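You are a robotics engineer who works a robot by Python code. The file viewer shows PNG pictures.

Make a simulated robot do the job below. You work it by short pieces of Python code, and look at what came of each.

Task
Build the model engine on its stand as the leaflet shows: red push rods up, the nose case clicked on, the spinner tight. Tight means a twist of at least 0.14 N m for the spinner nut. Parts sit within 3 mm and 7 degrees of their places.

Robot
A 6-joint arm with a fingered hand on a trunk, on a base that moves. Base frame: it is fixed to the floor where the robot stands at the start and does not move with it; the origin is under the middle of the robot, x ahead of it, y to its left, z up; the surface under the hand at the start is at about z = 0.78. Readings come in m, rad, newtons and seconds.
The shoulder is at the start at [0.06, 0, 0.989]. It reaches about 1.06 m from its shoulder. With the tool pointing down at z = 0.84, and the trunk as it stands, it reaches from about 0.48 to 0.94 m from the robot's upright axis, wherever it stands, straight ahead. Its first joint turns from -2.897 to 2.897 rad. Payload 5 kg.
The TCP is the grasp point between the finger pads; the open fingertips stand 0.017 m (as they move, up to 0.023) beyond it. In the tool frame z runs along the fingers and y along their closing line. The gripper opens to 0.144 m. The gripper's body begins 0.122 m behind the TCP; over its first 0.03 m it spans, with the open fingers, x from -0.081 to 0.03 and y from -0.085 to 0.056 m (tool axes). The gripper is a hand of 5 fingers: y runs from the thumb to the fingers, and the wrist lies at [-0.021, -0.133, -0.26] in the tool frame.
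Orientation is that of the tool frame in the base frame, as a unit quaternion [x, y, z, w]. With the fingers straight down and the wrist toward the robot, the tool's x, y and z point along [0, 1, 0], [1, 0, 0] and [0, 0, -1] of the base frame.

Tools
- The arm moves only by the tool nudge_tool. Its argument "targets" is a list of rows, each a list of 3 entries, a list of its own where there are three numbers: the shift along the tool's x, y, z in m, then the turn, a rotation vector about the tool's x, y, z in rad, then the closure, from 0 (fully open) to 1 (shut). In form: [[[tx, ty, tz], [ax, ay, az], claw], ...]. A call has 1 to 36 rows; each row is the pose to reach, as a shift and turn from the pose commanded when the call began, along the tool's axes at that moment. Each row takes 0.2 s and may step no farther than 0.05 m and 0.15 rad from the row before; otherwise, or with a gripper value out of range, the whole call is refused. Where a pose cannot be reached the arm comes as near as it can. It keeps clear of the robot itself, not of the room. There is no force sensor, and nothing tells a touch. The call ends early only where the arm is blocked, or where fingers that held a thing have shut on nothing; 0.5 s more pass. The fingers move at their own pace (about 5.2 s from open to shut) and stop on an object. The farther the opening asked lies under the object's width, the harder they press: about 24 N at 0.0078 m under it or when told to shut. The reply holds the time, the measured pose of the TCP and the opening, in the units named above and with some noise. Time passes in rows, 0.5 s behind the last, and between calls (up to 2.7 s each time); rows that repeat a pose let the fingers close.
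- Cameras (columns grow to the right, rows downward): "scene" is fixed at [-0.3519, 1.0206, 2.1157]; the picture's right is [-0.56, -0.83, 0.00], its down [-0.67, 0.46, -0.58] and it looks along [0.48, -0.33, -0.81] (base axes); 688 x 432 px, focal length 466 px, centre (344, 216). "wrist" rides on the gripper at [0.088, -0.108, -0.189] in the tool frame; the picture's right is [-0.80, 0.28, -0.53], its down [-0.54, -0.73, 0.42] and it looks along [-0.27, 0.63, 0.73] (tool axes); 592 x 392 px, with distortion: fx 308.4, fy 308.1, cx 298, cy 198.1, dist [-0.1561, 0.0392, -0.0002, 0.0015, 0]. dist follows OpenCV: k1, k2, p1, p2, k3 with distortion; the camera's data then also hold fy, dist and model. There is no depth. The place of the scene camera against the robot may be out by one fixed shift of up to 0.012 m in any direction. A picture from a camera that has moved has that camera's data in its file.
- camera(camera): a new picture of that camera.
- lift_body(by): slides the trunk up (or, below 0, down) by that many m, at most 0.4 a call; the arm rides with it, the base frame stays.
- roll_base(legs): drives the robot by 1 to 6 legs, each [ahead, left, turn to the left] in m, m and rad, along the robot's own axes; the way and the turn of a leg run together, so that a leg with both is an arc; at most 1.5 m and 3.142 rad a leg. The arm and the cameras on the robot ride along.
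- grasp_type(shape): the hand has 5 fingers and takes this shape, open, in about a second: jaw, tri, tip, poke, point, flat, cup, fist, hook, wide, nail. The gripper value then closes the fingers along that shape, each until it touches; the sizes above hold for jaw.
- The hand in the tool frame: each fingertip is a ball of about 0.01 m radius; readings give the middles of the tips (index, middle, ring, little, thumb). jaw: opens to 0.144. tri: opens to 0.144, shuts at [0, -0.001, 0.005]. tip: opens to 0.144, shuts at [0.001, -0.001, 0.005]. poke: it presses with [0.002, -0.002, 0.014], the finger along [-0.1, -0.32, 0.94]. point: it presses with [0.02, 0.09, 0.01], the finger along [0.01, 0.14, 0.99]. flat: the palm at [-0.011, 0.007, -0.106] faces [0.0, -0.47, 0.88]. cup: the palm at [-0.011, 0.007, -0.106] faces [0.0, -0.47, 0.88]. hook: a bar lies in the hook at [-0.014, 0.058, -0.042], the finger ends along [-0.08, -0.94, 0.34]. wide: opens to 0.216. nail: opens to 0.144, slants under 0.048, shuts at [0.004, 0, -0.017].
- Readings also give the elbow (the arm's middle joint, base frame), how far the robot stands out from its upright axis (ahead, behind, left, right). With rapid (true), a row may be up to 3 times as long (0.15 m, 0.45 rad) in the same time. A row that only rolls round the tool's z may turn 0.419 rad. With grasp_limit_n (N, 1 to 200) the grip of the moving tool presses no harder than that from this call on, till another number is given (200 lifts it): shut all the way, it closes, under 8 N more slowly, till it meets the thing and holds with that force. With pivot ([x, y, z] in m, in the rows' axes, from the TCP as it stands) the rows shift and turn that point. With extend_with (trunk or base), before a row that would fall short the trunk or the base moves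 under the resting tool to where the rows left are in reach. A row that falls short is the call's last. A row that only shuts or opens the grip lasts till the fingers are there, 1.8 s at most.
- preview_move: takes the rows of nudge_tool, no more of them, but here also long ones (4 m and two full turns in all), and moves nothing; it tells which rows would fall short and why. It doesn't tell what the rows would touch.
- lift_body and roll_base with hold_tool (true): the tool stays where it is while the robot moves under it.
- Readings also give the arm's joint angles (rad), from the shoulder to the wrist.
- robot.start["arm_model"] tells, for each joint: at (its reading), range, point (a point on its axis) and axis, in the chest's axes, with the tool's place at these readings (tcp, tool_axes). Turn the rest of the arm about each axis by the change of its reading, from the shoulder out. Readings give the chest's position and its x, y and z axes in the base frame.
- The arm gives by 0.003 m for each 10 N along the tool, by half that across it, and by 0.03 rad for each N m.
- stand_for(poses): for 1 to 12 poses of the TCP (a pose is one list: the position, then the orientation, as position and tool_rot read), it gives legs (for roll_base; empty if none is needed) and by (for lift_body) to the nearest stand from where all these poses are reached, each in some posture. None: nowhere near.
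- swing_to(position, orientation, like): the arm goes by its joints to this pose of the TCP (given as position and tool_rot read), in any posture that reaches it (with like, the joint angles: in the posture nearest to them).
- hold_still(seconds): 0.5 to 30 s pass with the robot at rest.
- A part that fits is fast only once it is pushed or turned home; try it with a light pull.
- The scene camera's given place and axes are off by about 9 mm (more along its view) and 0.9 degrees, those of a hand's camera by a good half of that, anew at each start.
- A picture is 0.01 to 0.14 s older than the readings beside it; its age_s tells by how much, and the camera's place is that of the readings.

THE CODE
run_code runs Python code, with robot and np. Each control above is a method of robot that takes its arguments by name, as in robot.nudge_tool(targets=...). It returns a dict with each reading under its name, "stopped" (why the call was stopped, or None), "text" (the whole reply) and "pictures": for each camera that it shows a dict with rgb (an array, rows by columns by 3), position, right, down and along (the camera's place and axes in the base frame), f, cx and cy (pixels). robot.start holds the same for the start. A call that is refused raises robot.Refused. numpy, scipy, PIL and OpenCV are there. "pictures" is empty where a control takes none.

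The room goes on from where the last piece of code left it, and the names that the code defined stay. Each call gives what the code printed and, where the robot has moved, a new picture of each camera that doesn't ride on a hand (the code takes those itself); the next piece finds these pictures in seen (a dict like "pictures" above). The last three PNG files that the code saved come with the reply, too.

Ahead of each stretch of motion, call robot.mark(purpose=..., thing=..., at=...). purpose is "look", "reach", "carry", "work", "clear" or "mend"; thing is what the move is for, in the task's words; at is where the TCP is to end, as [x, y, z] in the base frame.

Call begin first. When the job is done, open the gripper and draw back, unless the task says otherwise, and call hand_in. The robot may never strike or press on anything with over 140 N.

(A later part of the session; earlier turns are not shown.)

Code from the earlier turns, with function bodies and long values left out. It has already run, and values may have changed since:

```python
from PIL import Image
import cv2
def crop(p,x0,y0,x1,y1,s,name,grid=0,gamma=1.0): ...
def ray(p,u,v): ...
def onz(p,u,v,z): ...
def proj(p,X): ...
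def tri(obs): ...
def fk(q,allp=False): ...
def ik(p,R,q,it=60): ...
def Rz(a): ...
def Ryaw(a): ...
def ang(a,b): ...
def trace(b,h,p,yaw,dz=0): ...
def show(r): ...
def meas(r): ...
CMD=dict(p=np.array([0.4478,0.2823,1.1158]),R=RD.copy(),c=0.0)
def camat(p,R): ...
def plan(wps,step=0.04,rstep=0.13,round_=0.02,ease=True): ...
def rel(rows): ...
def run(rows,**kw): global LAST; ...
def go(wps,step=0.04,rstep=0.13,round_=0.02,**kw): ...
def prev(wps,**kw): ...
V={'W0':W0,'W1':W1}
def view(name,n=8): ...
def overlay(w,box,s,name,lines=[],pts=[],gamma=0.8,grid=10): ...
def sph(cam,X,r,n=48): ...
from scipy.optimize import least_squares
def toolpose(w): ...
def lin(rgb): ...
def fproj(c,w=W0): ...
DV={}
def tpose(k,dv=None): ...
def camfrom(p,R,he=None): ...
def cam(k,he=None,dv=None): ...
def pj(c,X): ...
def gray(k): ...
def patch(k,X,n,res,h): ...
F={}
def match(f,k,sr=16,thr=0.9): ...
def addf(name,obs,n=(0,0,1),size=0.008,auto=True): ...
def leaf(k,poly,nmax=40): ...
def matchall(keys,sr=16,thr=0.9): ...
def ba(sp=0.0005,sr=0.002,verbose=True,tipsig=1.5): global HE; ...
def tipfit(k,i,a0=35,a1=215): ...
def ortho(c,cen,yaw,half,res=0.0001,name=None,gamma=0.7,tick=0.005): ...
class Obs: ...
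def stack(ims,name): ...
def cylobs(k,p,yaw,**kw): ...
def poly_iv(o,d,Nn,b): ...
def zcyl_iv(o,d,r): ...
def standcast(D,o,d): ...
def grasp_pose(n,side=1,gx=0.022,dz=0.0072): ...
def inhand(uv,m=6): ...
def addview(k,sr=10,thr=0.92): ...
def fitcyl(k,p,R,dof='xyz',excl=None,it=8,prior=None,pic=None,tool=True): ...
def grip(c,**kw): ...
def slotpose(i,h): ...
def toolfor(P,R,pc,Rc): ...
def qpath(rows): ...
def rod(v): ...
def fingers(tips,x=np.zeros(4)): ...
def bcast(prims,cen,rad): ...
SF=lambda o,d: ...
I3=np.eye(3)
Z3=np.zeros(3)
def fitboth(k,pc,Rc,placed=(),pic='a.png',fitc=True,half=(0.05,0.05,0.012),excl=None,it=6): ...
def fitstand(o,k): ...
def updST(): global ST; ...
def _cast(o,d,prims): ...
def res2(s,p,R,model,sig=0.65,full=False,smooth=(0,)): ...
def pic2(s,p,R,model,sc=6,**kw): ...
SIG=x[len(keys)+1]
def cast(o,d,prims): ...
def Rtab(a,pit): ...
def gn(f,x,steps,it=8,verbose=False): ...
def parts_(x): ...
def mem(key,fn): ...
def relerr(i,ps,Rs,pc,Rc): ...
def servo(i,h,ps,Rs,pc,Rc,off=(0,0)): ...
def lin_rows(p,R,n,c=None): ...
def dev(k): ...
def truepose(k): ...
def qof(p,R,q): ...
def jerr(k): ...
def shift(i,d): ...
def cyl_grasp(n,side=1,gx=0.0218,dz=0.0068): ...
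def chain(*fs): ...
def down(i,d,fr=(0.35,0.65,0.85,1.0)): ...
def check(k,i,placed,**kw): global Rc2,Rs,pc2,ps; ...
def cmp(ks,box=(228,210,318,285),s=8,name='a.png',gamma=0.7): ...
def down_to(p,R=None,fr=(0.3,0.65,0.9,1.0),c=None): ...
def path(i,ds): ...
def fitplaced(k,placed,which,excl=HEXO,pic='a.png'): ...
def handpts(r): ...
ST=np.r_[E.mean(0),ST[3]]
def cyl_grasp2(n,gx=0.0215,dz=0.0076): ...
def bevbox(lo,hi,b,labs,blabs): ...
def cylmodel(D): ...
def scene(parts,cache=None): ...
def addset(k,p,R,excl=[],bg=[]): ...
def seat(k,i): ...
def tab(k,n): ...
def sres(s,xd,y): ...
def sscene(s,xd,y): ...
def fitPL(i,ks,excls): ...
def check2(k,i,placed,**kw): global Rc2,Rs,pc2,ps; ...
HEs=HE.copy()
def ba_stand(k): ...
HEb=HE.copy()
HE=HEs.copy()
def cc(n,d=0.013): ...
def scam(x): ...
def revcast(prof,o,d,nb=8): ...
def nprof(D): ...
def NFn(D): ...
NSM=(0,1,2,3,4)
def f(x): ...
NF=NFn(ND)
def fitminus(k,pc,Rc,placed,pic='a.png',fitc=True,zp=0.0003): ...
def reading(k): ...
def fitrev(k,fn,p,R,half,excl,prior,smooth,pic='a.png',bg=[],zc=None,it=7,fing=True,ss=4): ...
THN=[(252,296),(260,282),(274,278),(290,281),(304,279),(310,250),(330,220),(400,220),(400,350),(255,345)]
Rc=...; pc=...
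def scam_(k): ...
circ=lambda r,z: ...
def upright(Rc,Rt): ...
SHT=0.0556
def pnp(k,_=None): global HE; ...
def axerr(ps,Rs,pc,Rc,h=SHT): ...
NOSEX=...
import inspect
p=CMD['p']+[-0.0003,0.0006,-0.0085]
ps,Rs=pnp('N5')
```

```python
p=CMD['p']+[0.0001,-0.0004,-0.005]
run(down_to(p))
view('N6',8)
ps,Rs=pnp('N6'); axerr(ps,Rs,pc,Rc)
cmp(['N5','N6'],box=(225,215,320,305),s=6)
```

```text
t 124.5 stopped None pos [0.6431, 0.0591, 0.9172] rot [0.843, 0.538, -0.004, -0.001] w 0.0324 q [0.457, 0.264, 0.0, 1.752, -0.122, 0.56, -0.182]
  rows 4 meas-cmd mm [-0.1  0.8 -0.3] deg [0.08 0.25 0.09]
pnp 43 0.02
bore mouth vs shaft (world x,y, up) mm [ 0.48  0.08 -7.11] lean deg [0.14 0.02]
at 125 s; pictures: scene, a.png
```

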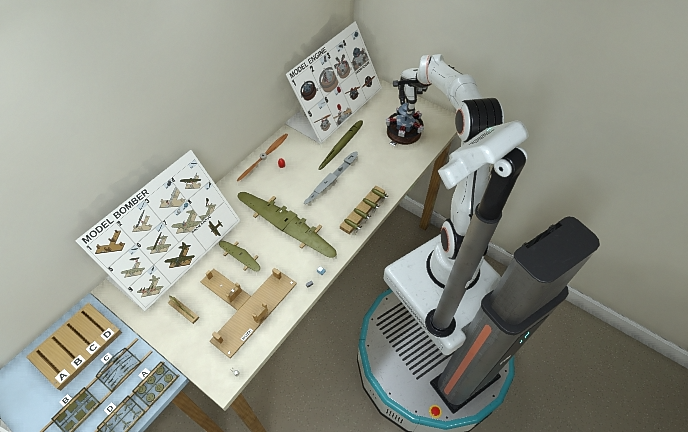

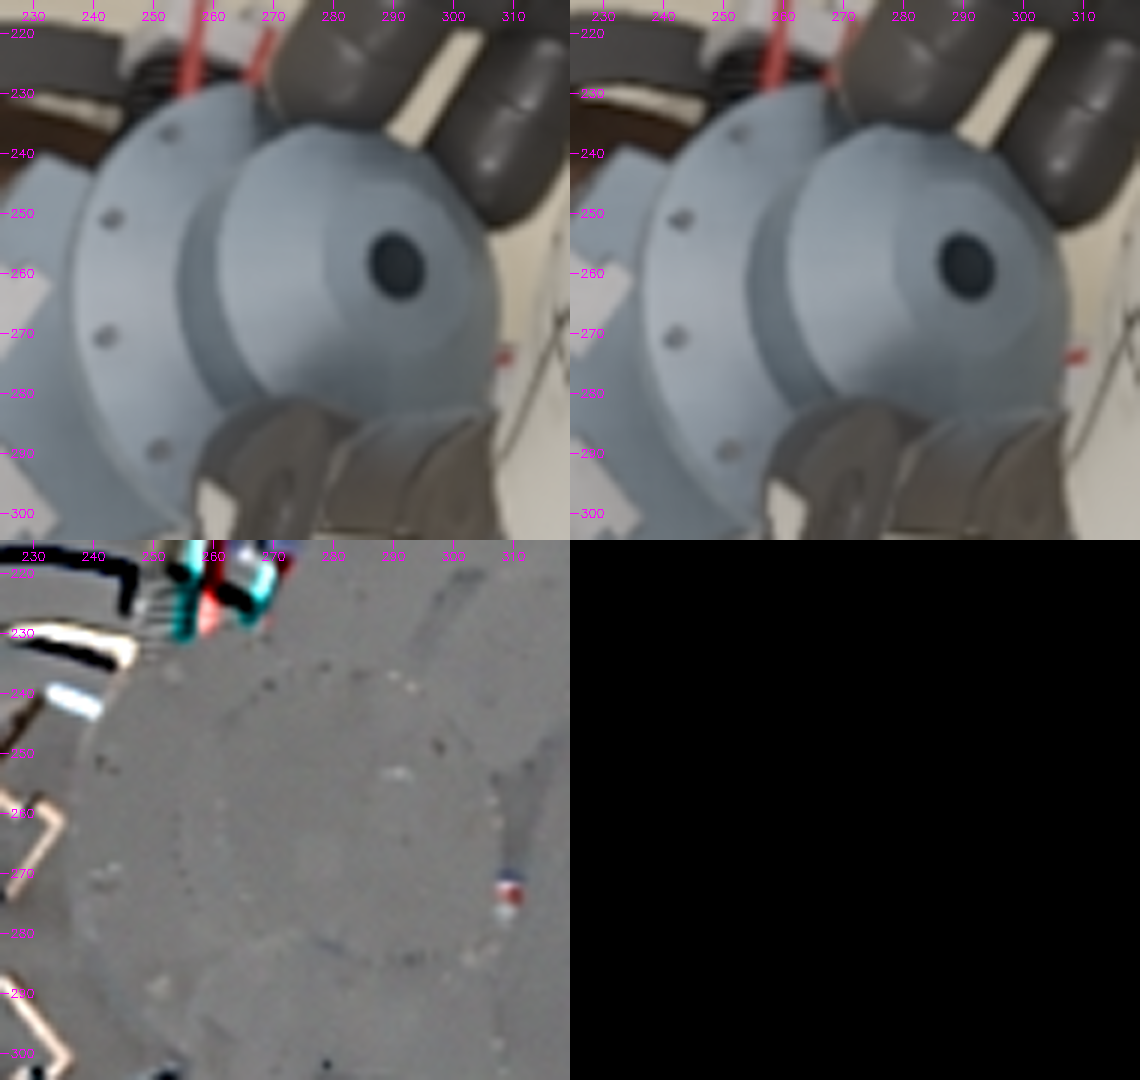

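```python
p=CMD['p']+[-0.0003,0,-0.0435]
run(down_to(p,fr=(0.06,0.17,0.3,0.45,0.6,0.75,0.87,0.96,1.0)))
view('N7',8)
ps,Rs=pnp('N7'); axerr(ps,Rs,pc,Rc,0)
cmp(['N6','N7'],box=(225,215,320,305),s=6)
crop(V['N7'],130,160,400,392,4,'b.png',20,0.8)
```

```text
t 126.6 stopped None pos [0.6429, 0.0584, 0.8728] rot [0.843, 0.538, -0.004, -0.001] w 0.0317 q [0.459, 0.309, 0.0, 1.806, -0.086, 0.445, -0.161]
  rows 9 meas-cmd mm [ 0.   0.1 -1.2] deg [0.08 0.25 0.09]
pnp 36 0.015
bore mouth vs shaft (world x,y, up) mm [-0.71  0.21  4.47] lean deg [ 0.15 -0.02]
at 127 s; pictures: scene, a.png, b.png
```

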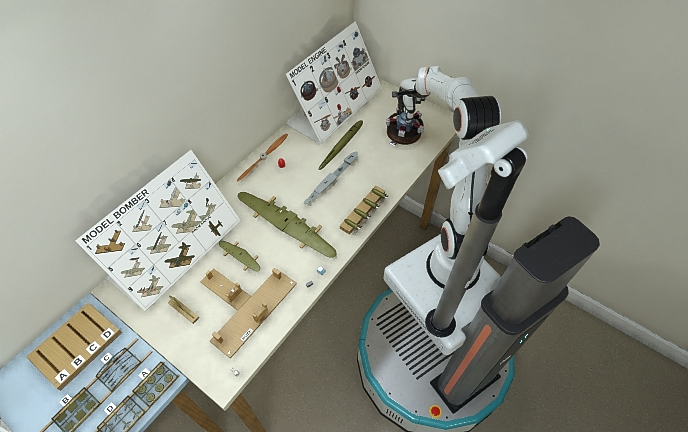

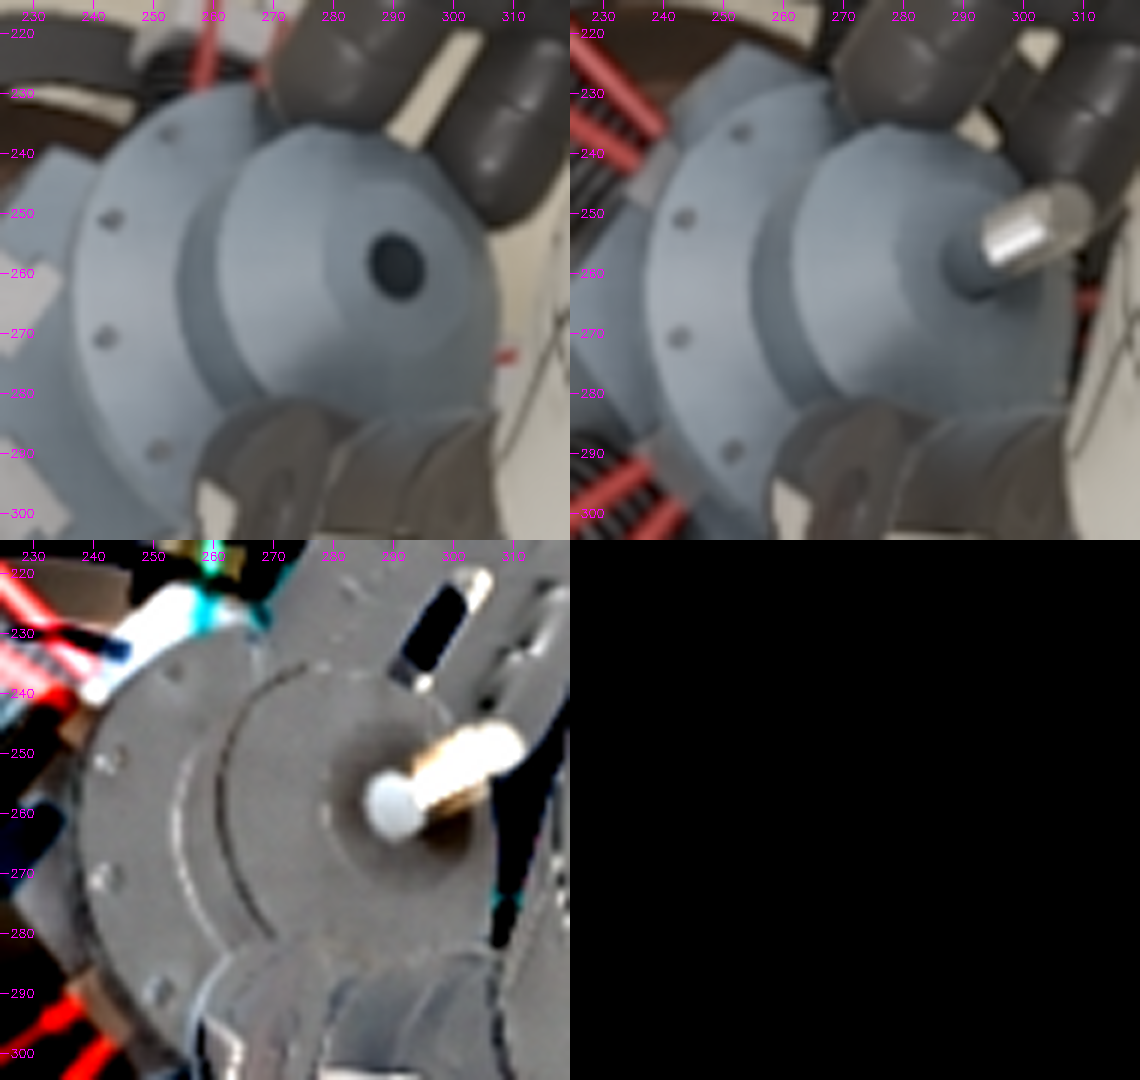

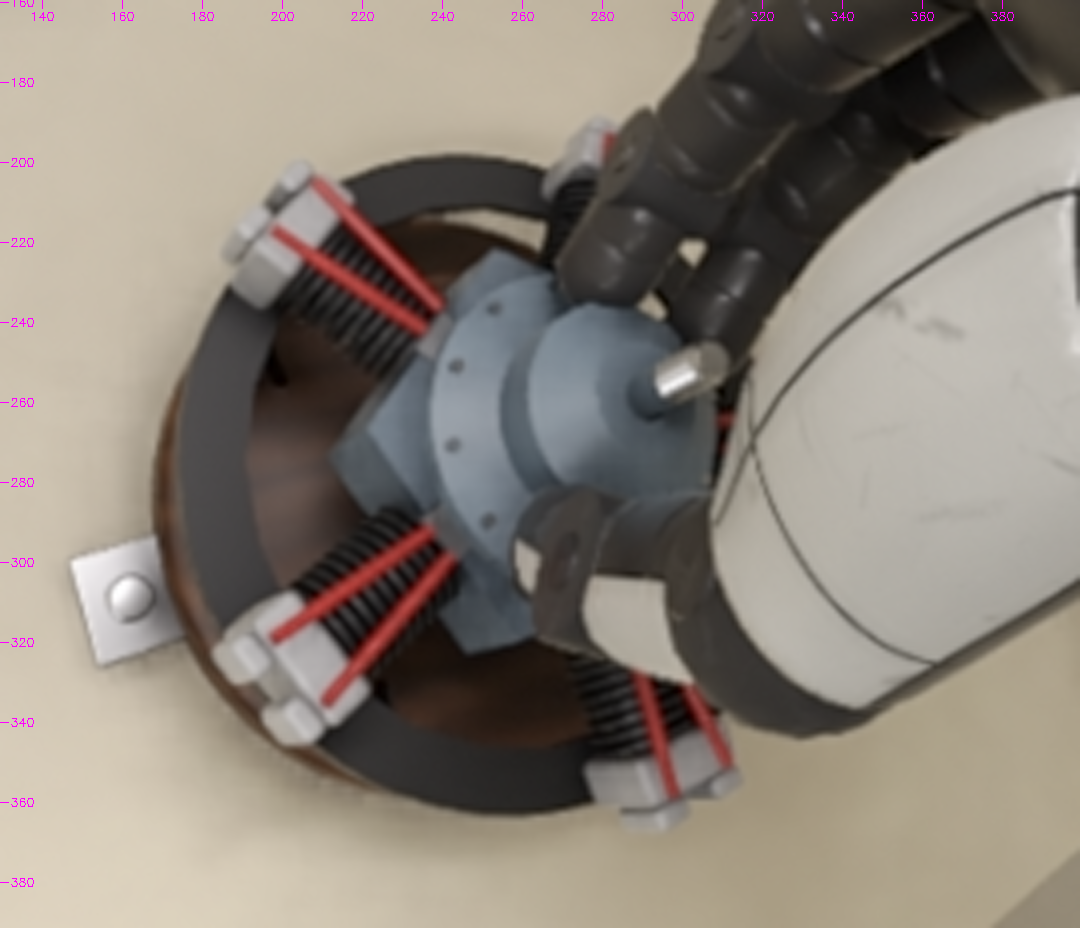

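```python
robot.mark(purpose='work',thing='nose case',at=[0.6432,0.0582,0.8687])
p=CMD['p']+[0.0004,-0.0001,-0.0105]
run(down_to(p,fr=(0.2,0.4,0.6,0.8,0.95,1.0)),grasp_limit_n=24)
view('N8',8)
ps,Rs=pnp('N8'); axerr(ps,Rs,pc,Rc,0)
cmp(['N7','N8'],box=(225,215,320,305),s=6)
crop(V['N8'],130,160,400,392,4,'b.png',20,0.8)
print(CMD['p'],LAST['fingertips'])
```

```text
t 128.0 stopped None pos [0.643, 0.0581, 0.8684] rot [0.844, 0.537, -0.002, 0.002] w 0.0307 q [0.457, 0.316, 0.0, 1.813, -0.082, 0.422, -0.15]
  rows 6 meas-cmd mm [-0.3 -0.1  4.9] deg [-0.09 -0.13 -0.07]
pnp 34 0.023
bore mouth vs shaft (world x,y, up) mm [ 0.1  -0.06 -0.2 ] lean deg [-0.1   0.19]
[0.6433 0.0582 0.8635] [[0.013, 0.0222, 0.0047], [-0.0116, 0.0227, 0.0042], [-0.0362, -0.0054, -0.0933], [-0.0522, -0.0087, -0.0996], [0.0002, -0.0303, 0.0042]]
at 128 s; pictures: scene, a.png, b.png
```

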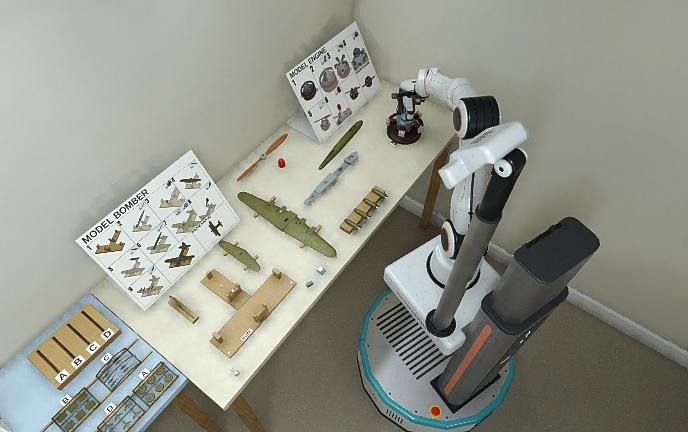

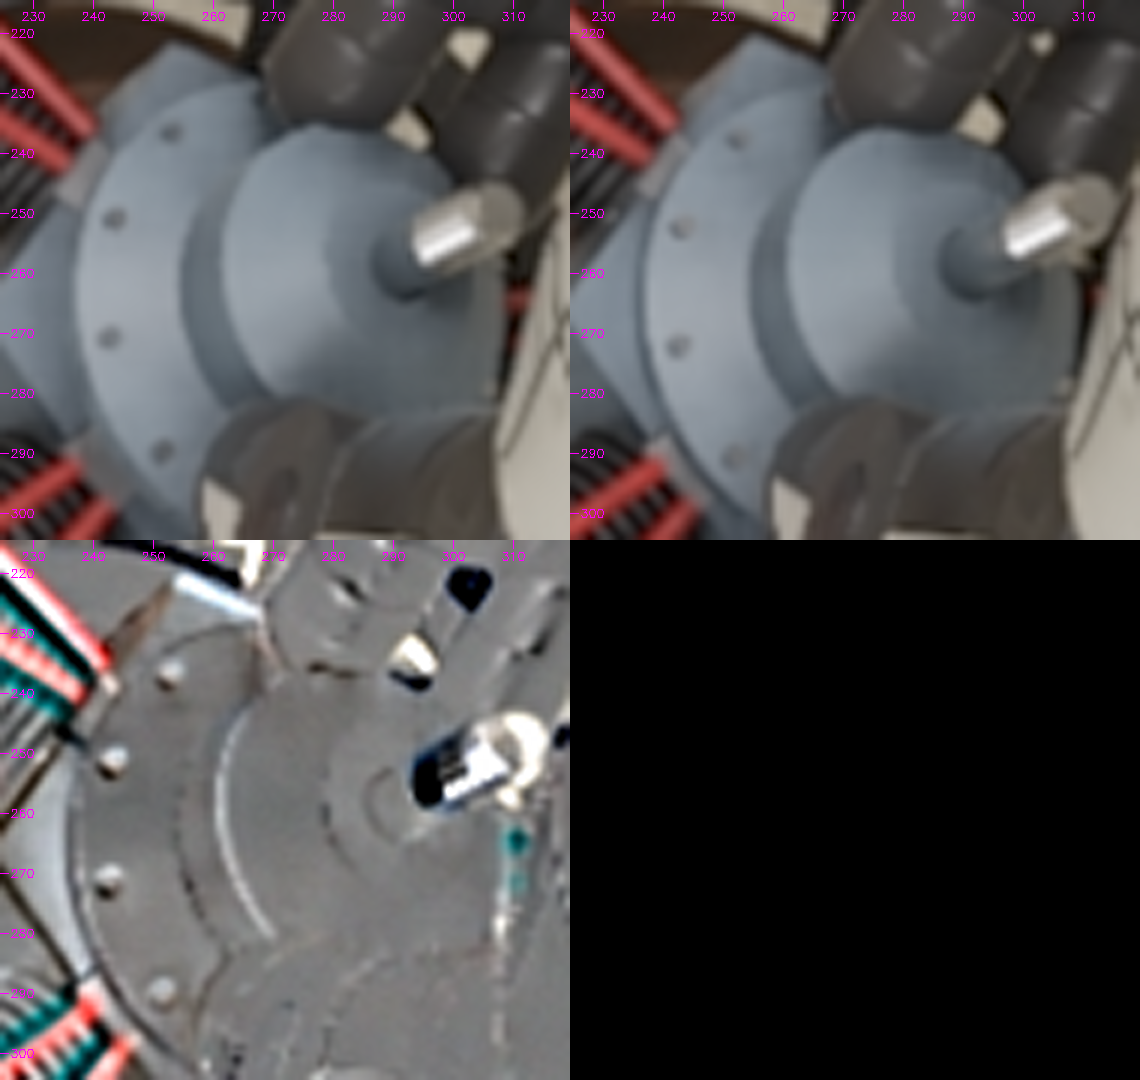

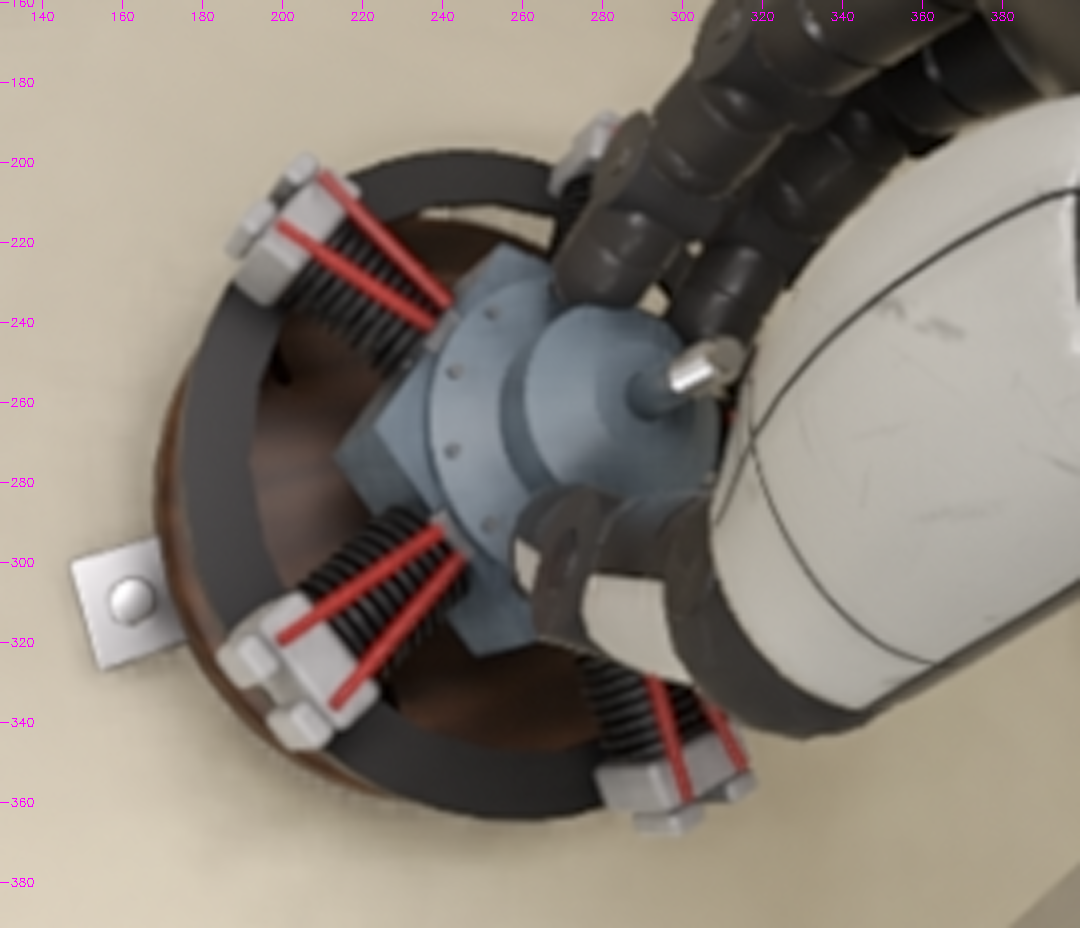

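```python
robot.mark(purpose='work',thing='nose case',at=[0.6433,0.0582,0.8725])
p0=CMD['p'].copy()
rows=[(np.r_[p0[:2],z],CMD['R'],1.0) for z in (0.866,0.868,0.869,0.870,0.8712,0.8725)]
run(rows,grasp_limit_n=3)
view('N9',8)
ps,Rs=pnp('N9'); axerr(ps,Rs,pc,Rc,0)
cmp(['N7','N8','N9'],box=(225,215,320,305),s=6)
crop(V['N9'],130,160,400,392,4,'b.png',20,0.8)
print(CMD['p'],LAST['fingertips'])
```

```text
t 129.7 stopped None pos [0.6441, 0.0584, 0.8706] rot [0.843, 0.538, -0.003, 0.0] w 0.0325 q [0.457, 0.314, 0.0, 1.806, -0.087, 0.438, -0.154]
  rows 6 meas-cmd mm [ 0.8  0.2 -1.9] deg [0.04 0.09 0.09]
pnp 35 0.02
bore mouth vs shaft (world x,y, up) mm [0.44 0.42 1.76] lean deg [0.2  0.04]
[0.6433 0.0582 0.8725] [[0.0123, 0.0234, 0.0056], [-0.012, 0.024, 0.0049], [-0.035, -0.0076, -0.0889], [-0.0525, -0.0104, -0.0968], [0.0004, -0.0331, 0.0045]]
at 130 s; pictures: scene, a.png, b.png
```

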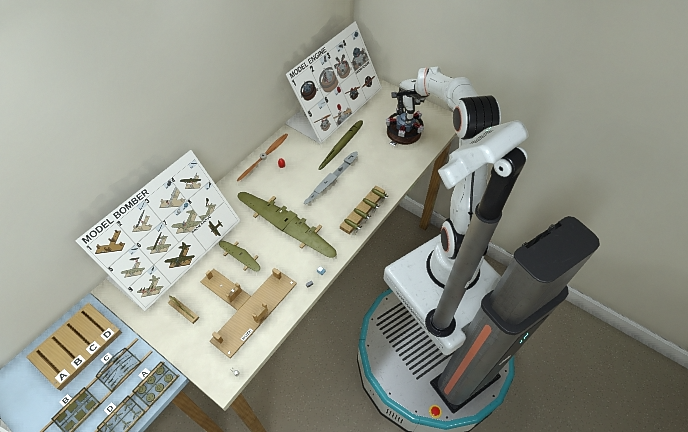

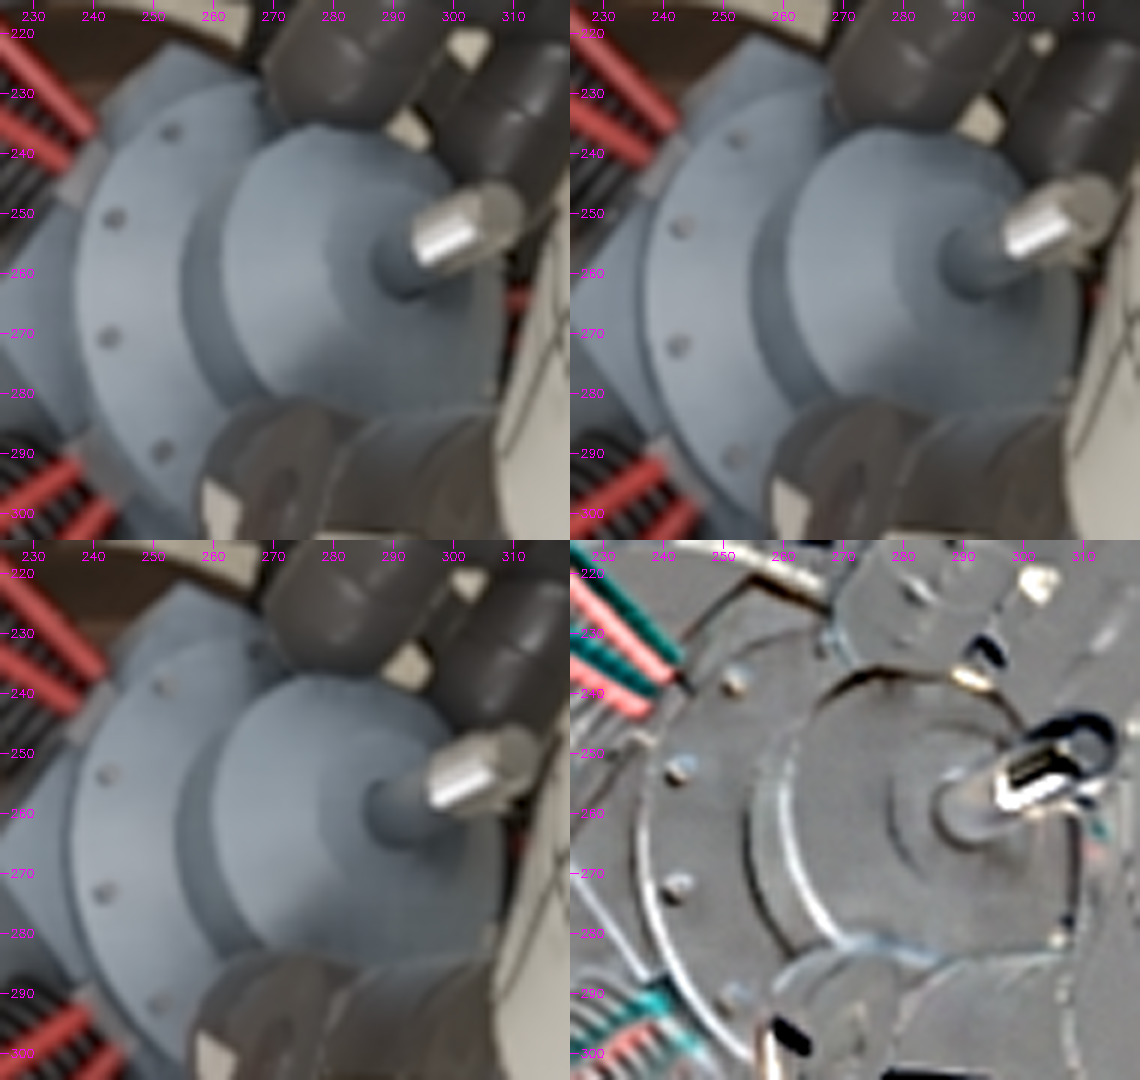

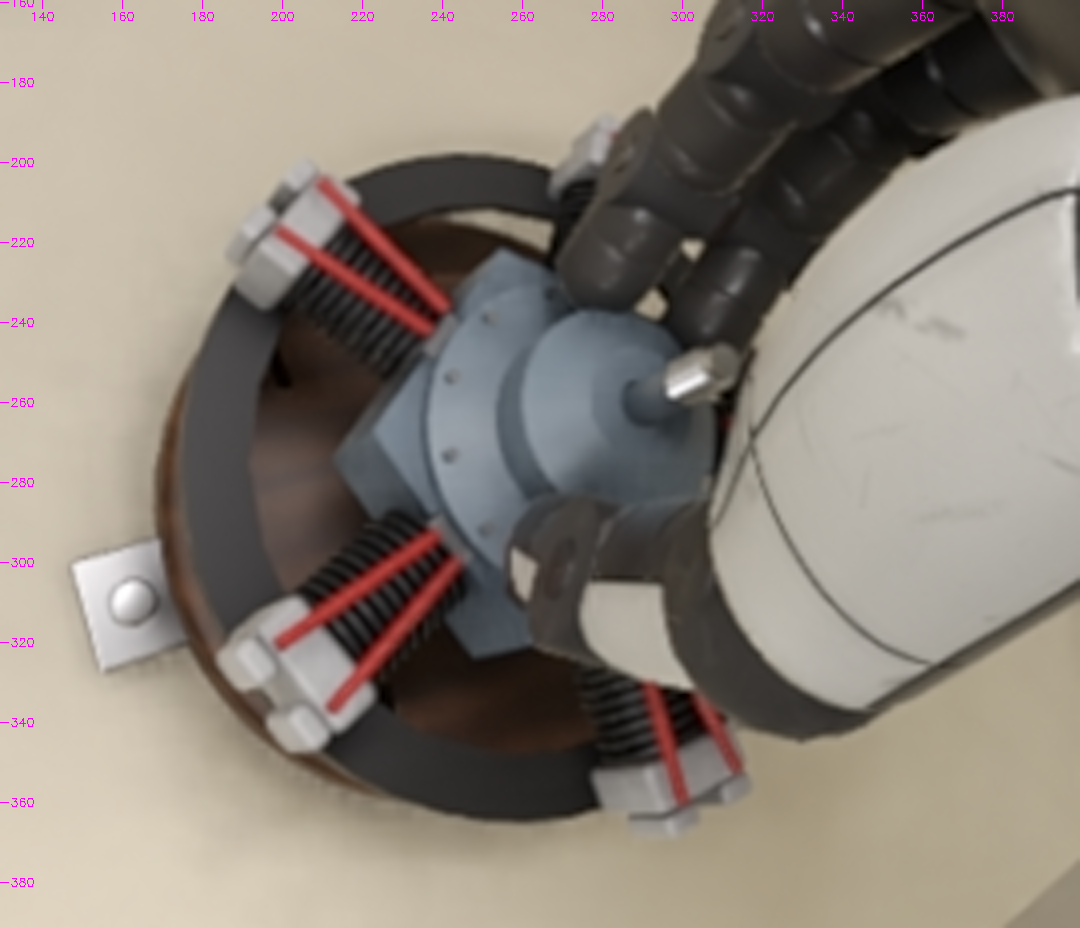

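```python
shx=[(284,252),(310,238),(320,250),(312,270),(288,270)]
for k in ['N7','N8','N9']:
    P_,R_=fitrev(k,NF,pc,Rc,(0.032,0.032,0.012),[THN,shx],[.003,.003,.003,0.3,0.3],NSM,pic=None)
    axerr(*V[k]['stand'],P_,R_,0)
# shaft-relative check
a=crop(V['N8'],275,238,320,275,12,None,10,0.7);b=crop(V['N9'],274,240,319,277,12,None,10,0.7)
Image.fromarray(np.hstack([a,b])).save('a.png')
crop(V['F1'],60,30,330,220,4,'b.png',20,0.8)
```

```text
in tool mm [-0.9538 -2.3845 24.8843] axis [-0.0092  0.0033 -1.    ] e 0.0201 sd [0.2  0.4  0.72] [0.25 0.27]
bore mouth vs shaft (world x,y, up) mm [-0.72 -0.26  4.7 ] lean deg [ 0.3  -0.35]
in tool mm [-0.4019 -2.865  24.0372] axis [-0.0048 -0.002  -1.    ] e 0.0199 sd [0.19 0.36 0.66] [0.24 0.26]
bore mouth vs shaft (world x,y, up) mm [-0.11  0.18  0.87] lean deg [-0.13  0.22]
in tool mm [-0.1142 -4.1538 23.2783] axis [-0.0029 -0.0096 -1.    ] e 0.0203 sd [0.2  0.39 0.78] [0.25 0.26]
bore mouth vs shaft (world x,y, up) mm [-0.81  1.47  3.6 ] lean deg [-0.17  0.35]
at 130 s; pictures: a.png, b.png
```

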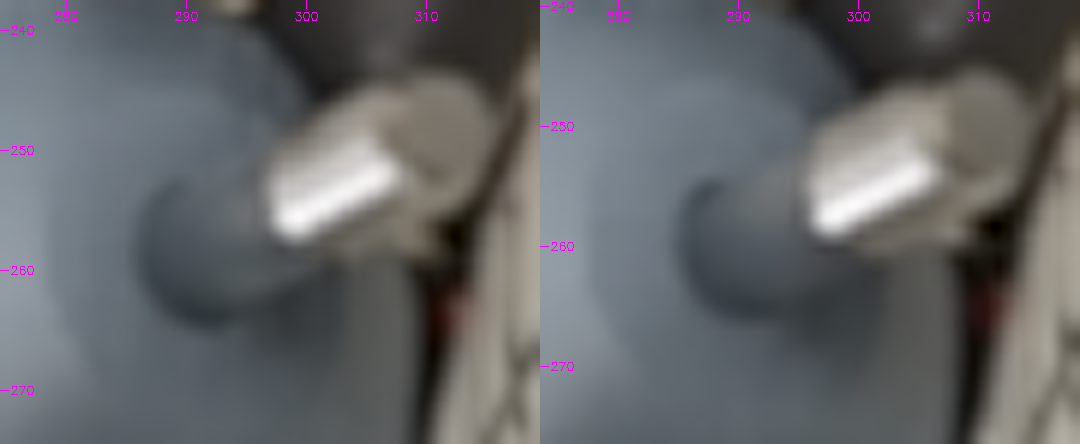

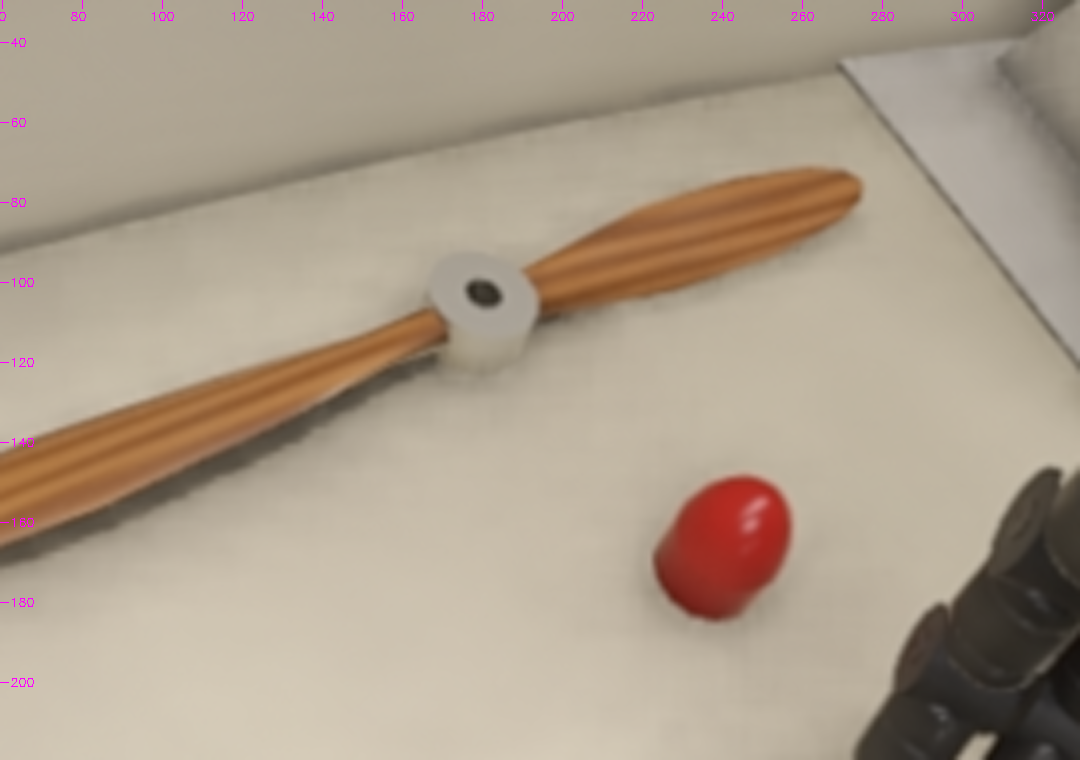

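```python
hub=F['hub']['X']; print(hub,F['hub']['obs'])
ims=[];ims2=[]
for k in V:
    uv=pj(cam(k),hub); d=(hub-cam(k)['position'])@cam(k)['along']
    if d>0.05 and 25<uv[0]<565 and 25<uv[1]<365 and not inhand(uv):
        u,v=np.round(uv).astype(int); print(k,uv,d); ims.append(crop(V[k],u-25,v-22,u+25,v+28,7,None,10,0.8))
    X=np.array([0.755,0.555,0.795]); uv=pj(cam(k),X); d=(X-cam(k)['position'])@cam(k)['along']
    if d>0.05 and 25<uv[0]<565 and 25<uv[1]<365 and not inhand(uv):
        u,v=np.round(uv).astype(int); print('  sp',k,uv,d); ims2.append(crop(V[k],u-25,v-25,u+25,v+25,7,None,10,0.8))
stack([np.hstack(ims[i:i+4]) for i in range(0,len(ims),4)]+[np.hstack(ims2[i:i+4]) for i in range(0,len(ims2),4)],'a.png')
ortho(cam('F1'),[hub[0],hub[1],0.787],-70.5,(0.15,0.05),0.00025,'b.png',tick=0.01);
```

```text
[0.8307 0.5963 0.7925] {'B1': array([185. ,   7.5]), 'W1': array([147.9579,  72.5042]), 'W0': array([150.0661,  73.8564])}
W0 [150.1989  73.6914] 0.6202323197421385
  sp W0 [145.7884 102.7857] 0.5827380289544905
W1 [148.2477  72.1636] 0.6190635156207418
  sp W1 [143.6337 101.1548] 0.5815800055977896
  sp B1 [165.6523  32.6506] 0.4054560244475955
F1 [179.0589 102.6133] 0.27912645667932556
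  sp F1 [243.3269 166.3702] 0.28558000622830243
F2 [190.3151  81.7576] 0.25621716637468067
  sp F2 [260.2373 150.8257] 0.26273542800981137
F3 [176.6266 112.9953] 0.28895693915650117
  sp F3 [238.7823 174.9135] 0.29532331428529585
H2 [397.776   90.2096] 0.5044765325647993
H3 [398.2392  89.4496] 0.5047707681504904
at 130 s; pictures: a.png, b.png
```

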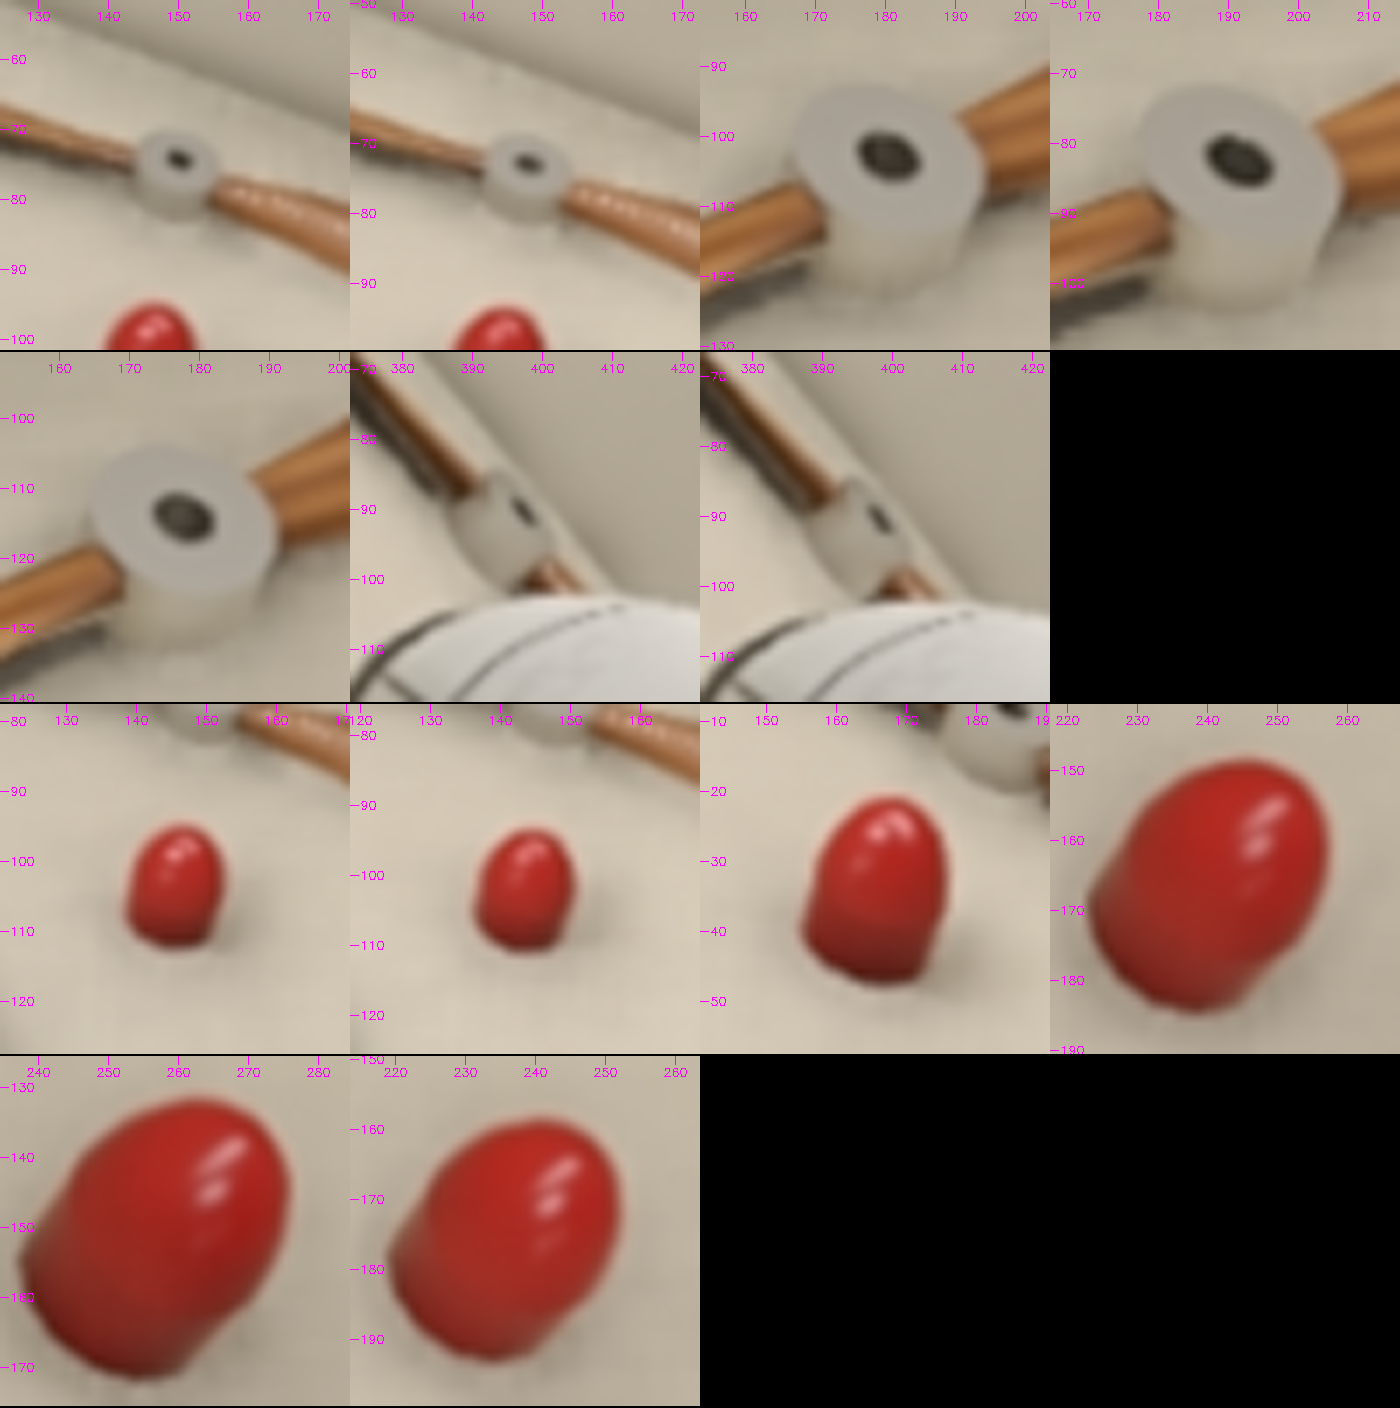

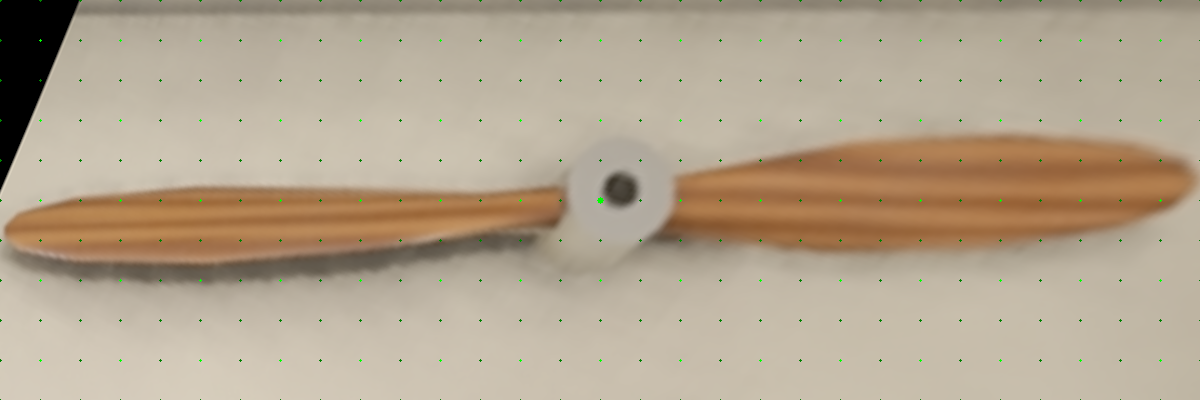

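```python
TZ=0.7796
def hprof(r,h,rh): return [(r,0),(r,h),(rh,h),(rh,0)]
def sprof(r,h1,h2): return [(r,0),(r,h1/2)]+[(r*np.cos(a)+1e-3,h1+h2*np.sin(a)) for a in np.radians([0,15,30,45,60,75,90])]
def one(fn):
    def f(o,d):
        l,b=fn(o,d); return np.minimum(l,1).astype(np.int16),b
    return f
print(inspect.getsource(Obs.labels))
ims=[]
for k in ['F1','F2','F3','B1']:
    if k!='B1': reading(k)
    tp,tR=tpose(k)
    o=Obs(k,np.array([0.755,0.556,0.796]),(0.018,0.018,0.02),0,ss=4,bgs=10)
    mk=lambda x:scene([(0,np.array([x[0],x[1],TZ]),I3,one(lambda o_,d:revcast(sprof(*x[2:]),o_,d,1)))])
    x,e,sd=gn(lambda x:o.res(tp,tR,mk(x),SIG,smooth=(0,1)),[0.755,0.556,13,14,18],[0.0005,0.0005,0.5,2,2],10)
    print(k,x,e,sd); ims.append(o.pic(tp,tR,mk(x),5,sig=SIG,smooth=(0,1)))
stack(ims,'a.png')
ims=[]
for k in ['F1','F2','F3']:
    tp,tR=tpose(k); c=cam(k); h0=np.array([0.829,0.594,TZ]); Rp=Rz(112)
    ex=[cv2.convexHull(pj(c,h0+np.array([[s*a,b,z] for a in(0.012,0.04) for b in(-0.007,0.007) for z in(0.002,0.012)])@Rp.T).astype(np.float32))[:,0] for s in(1,)]
    ex.append(cv2.convexHull(pj(c,h0+np.array([[-a,b,z] for a,z in((0.012,0.014),(0.02,0),(0.05,0),(0.05,0.014)) for b in(-0.008,0.009)])@Rp.T).astype(np.float32))[:,0])
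    o=Obs(k,h0+[0,0,0.007],(0.017,0.017,0.009),0,ss=4,bgs=10,excl=ex)
    mk=lambda x:scene([(0,np.array([x[0],x[1],TZ]),I3,lambda o_,d:revcast(hprof(*x[2:]),o_,d,1))])
    x,e,sd=gn(lambda x:o.res(tp,tR,mk(x),SIG,smooth=(0,1)),[0.829,0.594,13,14,4.5],[0.0005,0.0005,0.5,1,0.3],10)
    print(k,x,e,sd); ims.append(o.pic(tp,tR,mk(x),6,sig=SIG,smooth=(0,1)))
stack(ims,'b.png')
```

```text
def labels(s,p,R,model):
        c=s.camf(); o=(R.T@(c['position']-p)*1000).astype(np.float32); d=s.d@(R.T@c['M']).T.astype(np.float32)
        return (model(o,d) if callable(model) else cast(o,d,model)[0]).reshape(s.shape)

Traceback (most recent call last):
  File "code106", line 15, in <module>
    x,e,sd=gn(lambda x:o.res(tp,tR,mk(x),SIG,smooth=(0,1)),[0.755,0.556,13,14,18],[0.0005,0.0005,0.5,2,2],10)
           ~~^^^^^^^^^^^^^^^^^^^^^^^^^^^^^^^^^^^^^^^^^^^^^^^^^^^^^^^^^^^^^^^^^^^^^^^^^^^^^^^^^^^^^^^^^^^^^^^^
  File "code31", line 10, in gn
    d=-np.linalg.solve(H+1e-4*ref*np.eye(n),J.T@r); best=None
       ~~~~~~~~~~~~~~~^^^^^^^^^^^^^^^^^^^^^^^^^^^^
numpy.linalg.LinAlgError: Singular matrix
at 130 s; pictures: none, as the robot has not moved
```

```python
ims=[]
for k in ['F1','F2','F3','B1']:
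    o=Obs(k,np.array([0.755,0.556,0.796]),(0.018,0.018,0.02),0,ss=4,bgs=10)
    mk=lambda x:scene([(0,np.array([x[0],x[1],TZ]),I3,one(lambda o_,d:revcast(sprof(*x[2:]),o_,d,1)))])
    x,e,sd=gn(lambda x:o.res(Z3,I3,mk(x),SIG,smooth=(0,1)),[0.755,0.556,13,14,18],[0.0005,0.0005,0.5,2,2],10)
    print(k,x,e,sd); ims.append(o.pic(Z3,I3,mk(x),5,sig=SIG,smooth=(0,1)))
stack(ims,'a.png')
ims=[]
for k in ['F1','F2','F3']:
    c=cam(k); h0=np.array([0.829,0.594,TZ]); Rp=Rz(112)
    ex=[cv2.convexHull(pj(c,h0+np.array([[s*a,b,z] for a in(0.012,0.04) for b in(-0.007,0.007) for z in(0.002,0.012)])@Rp.T).astype(np.float32))[:,0] for s in(1,)]
    ex.append(cv2.convexHull(pj(c,h0+np.array([[-a,b,z] for a,z in((0.012,0.014),(0.02,0),(0.05,0),(0.05,0.014)) for b in(-0.008,0.009)])@Rp.T).astype(np.float32))[:,0])
    o=Obs(k,h0+[0,0,0.007],(0.017,0.017,0.009),0,ss=4,bgs=10,excl=ex)
    mk=lambda x:scene([(0,np.array([x[0],x[1],TZ]),I3,lambda o_,d:revcast(hprof(*x[2:]),o_,d,1))])
    x,e,sd=gn(lambda x:o.res(Z3,I3,mk(x),SIG,smooth=(0,1)),[0.829,0.594,13,14,4.5],[0.0005,0.0005,0.5,1,0.3],10)
    print(k,x,e,sd); ims.append(o.pic(Z3,I3,mk(x),6,sig=SIG,smooth=(0,1)))
stack(ims,'b.png')
```

```text
F1 [ 0.7568  0.5557 13.2618 14.6324 20.8085] 0.009463767861453396 [0.0001 0.0001 0.0565 0.4867 0.5245]
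F2 [ 0.7561  0.5561 13.3041 15.335  19.7288] 0.009583826508007992 [0.0001 0.0001 0.0481 0.3729 0.3883]
F3 [ 0.7561  0.556  13.3882 13.9899 21.3304] 0.009613894451314041 [0.0001 0.0001 0.0538 0.5123 0.5774]
B1 [ 0.7554  0.5535 13.583  11.5457 23.6434] 0.014071952917838432 [0.0001 0.0001 0.0945 0.7965 0.8731]
F1 [ 0.8306  0.5948 13.1614 12.5378  4.622 ] 0.008291571001752509 [0.0007 0.0004 0.0914 0.8513 0.0341]
F2 [ 0.8294  0.5956 13.1147 13.2571  4.5632] 0.0079169256366468 [0.0004 0.0002 0.0754 0.4167 0.0274]
F3 [ 0.8292  0.5955 13.1316 12.8381  4.5984] 0.0076859648182726085 [0.0004 0.0003 0.0865 0.5732 0.0292]
at 130 s; pictures: a.png, b.png
```

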